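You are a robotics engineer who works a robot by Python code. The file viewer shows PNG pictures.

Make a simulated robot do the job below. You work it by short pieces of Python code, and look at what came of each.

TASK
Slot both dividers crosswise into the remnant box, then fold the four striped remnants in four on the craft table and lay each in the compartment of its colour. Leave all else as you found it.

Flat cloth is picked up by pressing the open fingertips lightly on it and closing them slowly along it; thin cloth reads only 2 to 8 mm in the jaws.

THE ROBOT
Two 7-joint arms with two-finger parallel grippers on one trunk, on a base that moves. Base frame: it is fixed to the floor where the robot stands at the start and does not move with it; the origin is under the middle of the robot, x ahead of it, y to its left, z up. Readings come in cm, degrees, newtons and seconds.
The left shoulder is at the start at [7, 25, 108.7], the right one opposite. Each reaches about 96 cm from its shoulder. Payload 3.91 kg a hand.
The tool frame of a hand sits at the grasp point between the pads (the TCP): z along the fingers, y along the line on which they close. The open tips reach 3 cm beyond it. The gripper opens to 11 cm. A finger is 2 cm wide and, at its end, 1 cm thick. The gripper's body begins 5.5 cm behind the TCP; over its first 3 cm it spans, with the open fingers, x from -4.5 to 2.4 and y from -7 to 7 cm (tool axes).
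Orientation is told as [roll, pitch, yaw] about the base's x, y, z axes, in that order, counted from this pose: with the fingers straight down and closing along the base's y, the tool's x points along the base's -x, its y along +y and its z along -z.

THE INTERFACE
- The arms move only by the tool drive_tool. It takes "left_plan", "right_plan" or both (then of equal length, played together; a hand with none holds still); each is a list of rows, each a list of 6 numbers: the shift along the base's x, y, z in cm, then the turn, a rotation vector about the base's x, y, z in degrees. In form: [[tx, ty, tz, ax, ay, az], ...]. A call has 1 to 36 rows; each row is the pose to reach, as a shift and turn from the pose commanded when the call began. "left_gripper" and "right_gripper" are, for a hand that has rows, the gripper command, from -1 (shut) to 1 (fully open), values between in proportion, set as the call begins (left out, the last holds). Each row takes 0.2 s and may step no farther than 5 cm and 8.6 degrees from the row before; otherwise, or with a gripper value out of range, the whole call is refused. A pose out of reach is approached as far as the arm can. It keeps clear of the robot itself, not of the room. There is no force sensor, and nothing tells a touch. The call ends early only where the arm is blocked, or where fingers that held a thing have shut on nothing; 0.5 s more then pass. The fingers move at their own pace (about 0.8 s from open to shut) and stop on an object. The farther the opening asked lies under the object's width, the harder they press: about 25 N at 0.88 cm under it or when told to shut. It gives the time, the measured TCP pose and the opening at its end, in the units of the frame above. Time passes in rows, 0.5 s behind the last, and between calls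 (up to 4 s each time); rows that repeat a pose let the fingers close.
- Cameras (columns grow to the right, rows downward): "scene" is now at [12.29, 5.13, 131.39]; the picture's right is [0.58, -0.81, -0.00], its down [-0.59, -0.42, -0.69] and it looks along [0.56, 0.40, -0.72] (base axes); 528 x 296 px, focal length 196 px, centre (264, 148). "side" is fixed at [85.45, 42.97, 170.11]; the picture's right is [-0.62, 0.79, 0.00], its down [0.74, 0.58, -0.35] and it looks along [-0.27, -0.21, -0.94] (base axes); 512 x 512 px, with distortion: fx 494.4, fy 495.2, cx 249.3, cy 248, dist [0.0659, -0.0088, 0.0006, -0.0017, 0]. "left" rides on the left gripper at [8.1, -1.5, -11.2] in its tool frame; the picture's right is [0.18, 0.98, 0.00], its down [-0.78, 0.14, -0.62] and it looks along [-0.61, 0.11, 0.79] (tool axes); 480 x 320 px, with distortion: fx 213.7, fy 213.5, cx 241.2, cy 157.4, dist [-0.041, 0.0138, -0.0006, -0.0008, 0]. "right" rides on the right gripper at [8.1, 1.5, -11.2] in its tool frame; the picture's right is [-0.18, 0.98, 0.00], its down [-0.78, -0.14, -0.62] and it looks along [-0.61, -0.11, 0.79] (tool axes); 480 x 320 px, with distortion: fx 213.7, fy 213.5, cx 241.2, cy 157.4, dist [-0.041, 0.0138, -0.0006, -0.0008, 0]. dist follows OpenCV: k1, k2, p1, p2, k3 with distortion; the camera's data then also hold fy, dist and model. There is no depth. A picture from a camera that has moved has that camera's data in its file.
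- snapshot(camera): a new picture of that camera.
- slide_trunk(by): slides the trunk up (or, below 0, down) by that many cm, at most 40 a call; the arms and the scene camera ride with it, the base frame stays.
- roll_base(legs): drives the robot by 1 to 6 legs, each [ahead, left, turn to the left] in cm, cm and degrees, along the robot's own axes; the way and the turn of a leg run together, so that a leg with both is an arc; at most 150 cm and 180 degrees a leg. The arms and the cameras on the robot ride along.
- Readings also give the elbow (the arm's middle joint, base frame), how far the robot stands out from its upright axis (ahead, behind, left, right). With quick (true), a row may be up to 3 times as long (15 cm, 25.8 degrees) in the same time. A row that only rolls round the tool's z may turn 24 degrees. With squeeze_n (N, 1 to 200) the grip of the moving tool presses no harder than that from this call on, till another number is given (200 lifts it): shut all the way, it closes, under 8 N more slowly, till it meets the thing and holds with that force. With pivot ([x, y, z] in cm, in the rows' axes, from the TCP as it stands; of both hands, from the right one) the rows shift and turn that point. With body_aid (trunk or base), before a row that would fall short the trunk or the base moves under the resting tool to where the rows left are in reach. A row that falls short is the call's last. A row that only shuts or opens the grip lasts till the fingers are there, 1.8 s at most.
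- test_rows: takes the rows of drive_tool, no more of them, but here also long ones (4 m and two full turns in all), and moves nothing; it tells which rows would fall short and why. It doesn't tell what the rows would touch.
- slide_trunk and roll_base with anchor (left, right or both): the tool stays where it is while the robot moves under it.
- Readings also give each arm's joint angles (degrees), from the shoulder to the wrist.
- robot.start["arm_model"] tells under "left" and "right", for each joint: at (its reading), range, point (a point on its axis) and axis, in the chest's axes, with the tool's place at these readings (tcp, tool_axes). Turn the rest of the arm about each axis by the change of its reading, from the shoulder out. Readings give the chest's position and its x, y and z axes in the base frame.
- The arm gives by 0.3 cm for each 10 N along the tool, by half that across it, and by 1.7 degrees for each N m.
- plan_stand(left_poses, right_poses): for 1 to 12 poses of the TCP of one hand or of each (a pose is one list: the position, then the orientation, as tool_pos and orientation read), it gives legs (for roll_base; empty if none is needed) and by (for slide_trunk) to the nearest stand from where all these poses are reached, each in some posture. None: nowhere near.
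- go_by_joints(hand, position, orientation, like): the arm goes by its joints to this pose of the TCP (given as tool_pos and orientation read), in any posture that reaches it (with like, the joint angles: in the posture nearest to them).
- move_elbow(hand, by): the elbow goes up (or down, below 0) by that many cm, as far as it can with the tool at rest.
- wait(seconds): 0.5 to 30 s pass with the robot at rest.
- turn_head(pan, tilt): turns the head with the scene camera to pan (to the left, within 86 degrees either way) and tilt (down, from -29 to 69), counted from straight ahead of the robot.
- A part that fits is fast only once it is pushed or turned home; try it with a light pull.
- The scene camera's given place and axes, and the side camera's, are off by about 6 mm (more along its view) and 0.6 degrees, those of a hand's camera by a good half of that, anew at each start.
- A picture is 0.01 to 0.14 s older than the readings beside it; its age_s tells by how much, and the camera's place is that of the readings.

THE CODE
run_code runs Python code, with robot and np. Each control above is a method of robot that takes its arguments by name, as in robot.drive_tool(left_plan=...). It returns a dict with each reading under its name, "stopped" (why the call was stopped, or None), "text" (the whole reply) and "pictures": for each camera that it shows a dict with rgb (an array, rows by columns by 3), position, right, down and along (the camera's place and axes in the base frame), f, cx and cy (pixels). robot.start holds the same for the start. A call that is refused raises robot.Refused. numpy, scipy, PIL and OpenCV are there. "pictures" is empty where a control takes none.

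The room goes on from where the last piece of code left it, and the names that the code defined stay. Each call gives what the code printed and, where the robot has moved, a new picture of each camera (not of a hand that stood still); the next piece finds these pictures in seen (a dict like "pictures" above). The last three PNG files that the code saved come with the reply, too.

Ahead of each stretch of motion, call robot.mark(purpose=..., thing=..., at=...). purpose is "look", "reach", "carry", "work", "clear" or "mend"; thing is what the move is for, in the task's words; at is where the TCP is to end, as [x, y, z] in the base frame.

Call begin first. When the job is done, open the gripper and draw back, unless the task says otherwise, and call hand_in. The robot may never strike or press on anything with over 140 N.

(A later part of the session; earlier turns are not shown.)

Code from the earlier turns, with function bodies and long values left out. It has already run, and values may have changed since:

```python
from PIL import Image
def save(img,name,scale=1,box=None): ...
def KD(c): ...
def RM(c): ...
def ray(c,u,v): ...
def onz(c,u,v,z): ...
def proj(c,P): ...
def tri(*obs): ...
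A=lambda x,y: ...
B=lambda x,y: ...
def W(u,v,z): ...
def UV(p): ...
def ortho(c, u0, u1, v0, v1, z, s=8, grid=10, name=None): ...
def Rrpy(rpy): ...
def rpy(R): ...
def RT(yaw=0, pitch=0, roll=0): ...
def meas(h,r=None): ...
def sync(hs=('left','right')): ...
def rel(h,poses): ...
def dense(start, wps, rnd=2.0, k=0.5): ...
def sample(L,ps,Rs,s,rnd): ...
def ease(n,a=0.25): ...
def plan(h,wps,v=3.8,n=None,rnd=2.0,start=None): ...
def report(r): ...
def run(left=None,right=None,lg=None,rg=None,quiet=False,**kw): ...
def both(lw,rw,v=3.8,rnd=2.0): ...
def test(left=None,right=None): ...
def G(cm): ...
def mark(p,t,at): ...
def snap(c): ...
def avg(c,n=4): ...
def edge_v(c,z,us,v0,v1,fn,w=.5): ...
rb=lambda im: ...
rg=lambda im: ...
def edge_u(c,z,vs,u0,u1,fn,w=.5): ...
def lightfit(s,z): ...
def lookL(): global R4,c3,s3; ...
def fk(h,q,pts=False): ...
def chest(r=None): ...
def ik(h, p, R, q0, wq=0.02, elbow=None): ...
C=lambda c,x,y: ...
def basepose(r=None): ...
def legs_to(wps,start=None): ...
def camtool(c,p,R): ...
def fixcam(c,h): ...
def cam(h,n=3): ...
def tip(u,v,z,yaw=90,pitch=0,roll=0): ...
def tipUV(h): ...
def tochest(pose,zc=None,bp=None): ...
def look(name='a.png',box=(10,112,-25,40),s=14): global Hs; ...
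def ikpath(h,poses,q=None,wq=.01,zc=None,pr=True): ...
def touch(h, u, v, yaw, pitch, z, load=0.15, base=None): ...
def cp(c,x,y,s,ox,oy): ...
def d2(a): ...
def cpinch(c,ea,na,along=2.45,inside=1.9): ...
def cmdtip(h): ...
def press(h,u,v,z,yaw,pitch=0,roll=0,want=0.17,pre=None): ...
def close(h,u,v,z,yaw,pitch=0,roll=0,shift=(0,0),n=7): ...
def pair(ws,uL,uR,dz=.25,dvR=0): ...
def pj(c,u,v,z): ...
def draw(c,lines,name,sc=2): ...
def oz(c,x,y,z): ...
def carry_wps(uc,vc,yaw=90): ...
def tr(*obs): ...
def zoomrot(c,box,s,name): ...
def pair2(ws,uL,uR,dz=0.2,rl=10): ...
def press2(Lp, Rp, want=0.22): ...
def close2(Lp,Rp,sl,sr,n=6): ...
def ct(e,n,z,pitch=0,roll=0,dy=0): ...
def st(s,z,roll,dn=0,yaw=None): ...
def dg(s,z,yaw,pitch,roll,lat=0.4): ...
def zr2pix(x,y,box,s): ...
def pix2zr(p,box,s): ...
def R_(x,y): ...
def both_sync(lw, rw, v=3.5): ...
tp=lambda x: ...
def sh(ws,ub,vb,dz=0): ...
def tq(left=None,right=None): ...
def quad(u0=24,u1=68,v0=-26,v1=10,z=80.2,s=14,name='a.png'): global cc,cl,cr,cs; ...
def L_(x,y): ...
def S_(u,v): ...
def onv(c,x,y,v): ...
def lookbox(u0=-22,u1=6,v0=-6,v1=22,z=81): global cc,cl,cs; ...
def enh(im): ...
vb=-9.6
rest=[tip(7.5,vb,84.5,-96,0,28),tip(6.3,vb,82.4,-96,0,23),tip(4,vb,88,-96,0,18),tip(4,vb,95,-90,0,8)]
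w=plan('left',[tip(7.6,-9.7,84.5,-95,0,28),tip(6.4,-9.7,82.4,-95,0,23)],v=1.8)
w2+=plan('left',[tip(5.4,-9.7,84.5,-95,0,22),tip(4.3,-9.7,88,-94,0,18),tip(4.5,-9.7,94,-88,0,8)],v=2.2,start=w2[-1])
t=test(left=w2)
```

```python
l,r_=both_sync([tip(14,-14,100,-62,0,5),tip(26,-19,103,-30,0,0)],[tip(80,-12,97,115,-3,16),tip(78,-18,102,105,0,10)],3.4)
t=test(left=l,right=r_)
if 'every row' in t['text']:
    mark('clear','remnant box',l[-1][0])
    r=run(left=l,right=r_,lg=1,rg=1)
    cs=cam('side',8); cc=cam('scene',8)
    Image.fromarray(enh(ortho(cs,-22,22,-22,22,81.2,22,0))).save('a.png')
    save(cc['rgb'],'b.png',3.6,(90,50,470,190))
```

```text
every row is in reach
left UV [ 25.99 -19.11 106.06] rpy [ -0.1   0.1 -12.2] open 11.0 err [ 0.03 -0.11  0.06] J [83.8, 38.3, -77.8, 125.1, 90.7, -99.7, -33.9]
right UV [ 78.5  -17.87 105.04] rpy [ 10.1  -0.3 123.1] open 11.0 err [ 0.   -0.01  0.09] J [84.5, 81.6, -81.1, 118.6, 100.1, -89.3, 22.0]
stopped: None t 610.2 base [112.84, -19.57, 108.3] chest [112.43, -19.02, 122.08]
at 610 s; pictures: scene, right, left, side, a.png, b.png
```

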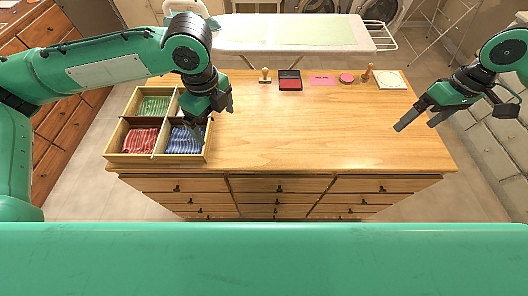

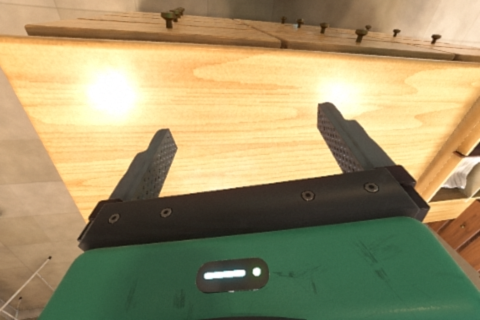

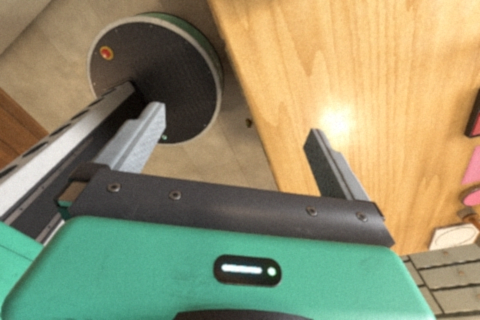

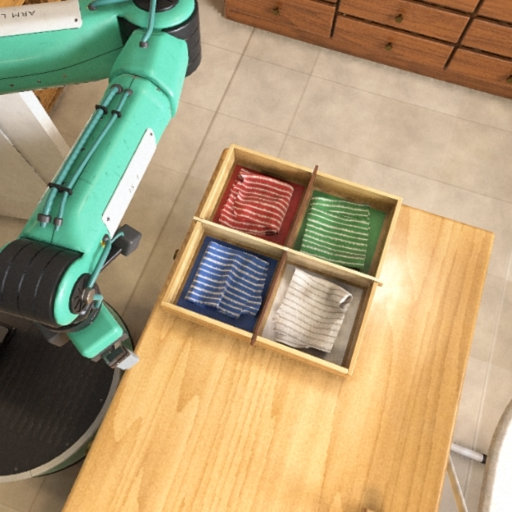

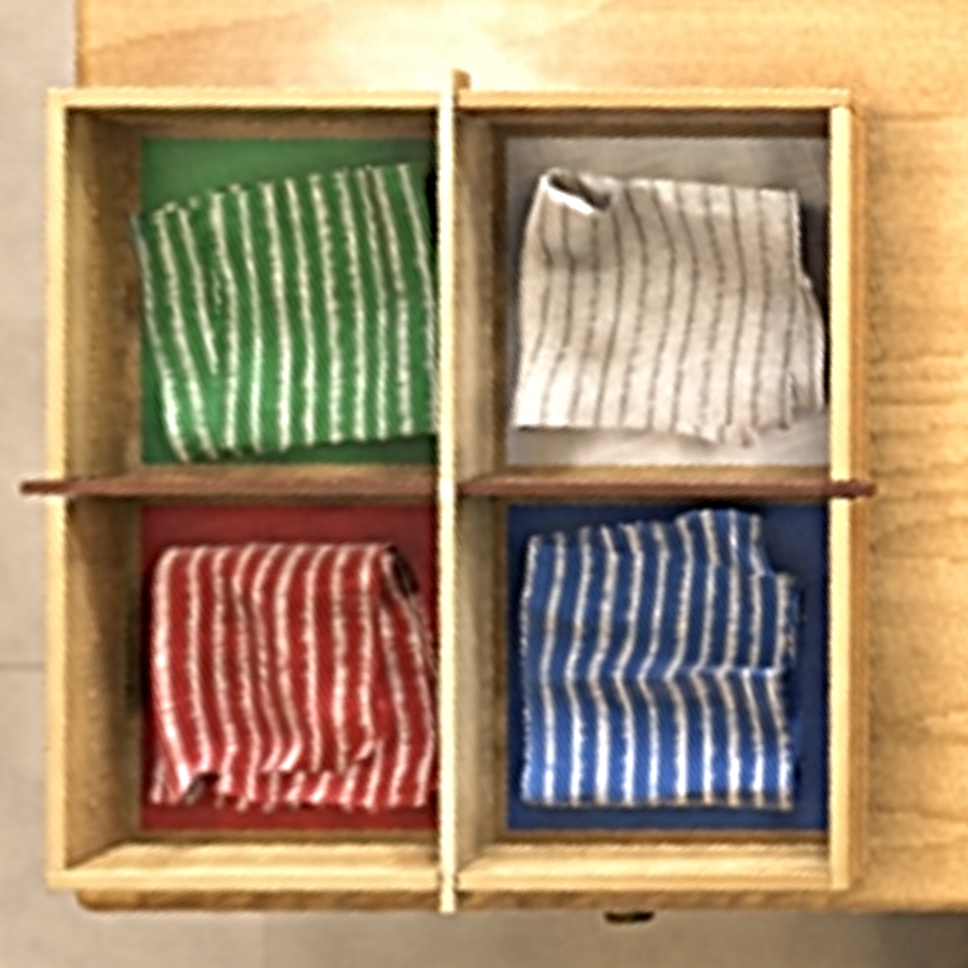

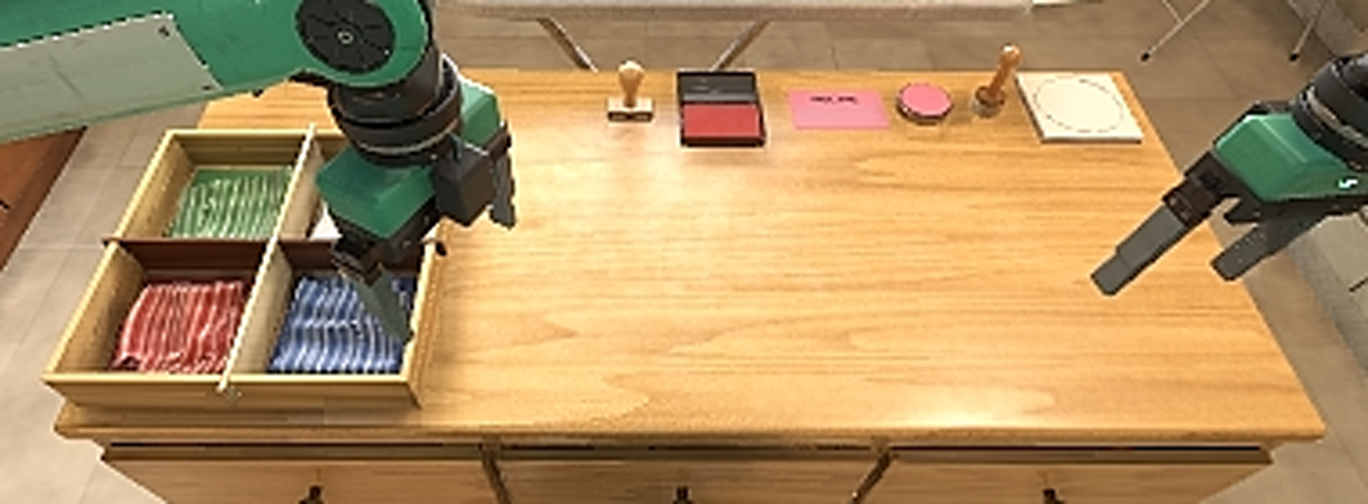

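```python
s0=robot.start['pictures']['side']['rgb']; s1=cs['rgb']
Image.fromarray(np.hstack([s0,s1,(s0*0.5+s1*0.5)]).astype(np.uint8)).save('a.png')
```

```text
at 610 s; pictures: a.png
```

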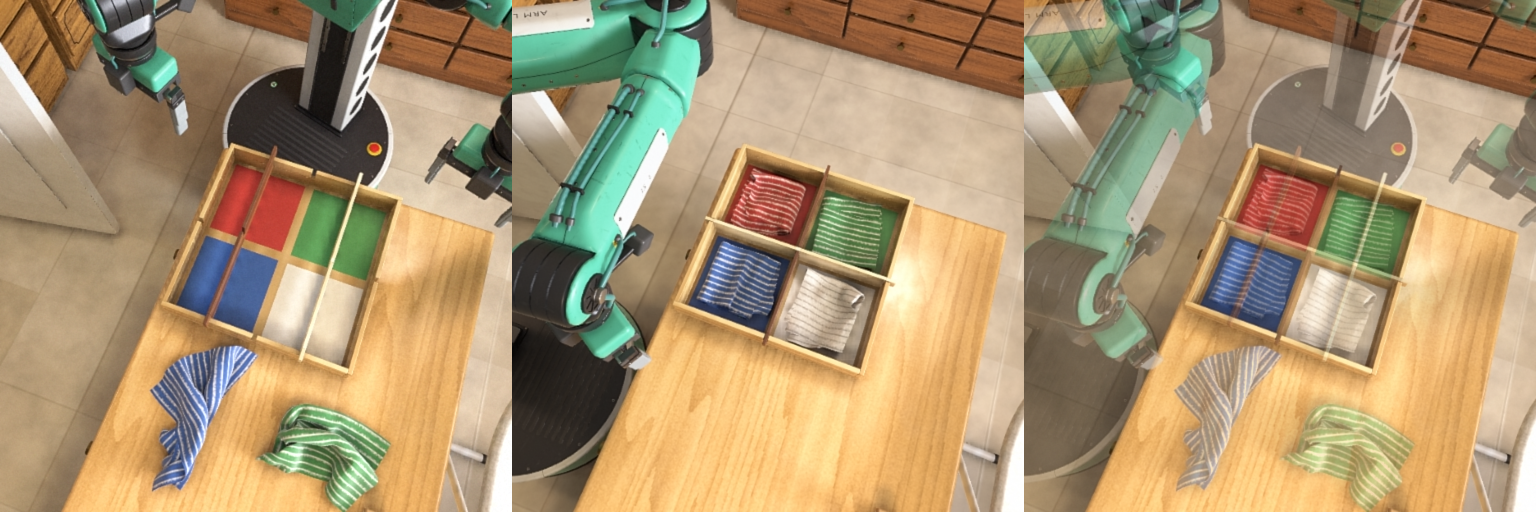

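Request:
hand_in()

```text
Handed in.
```

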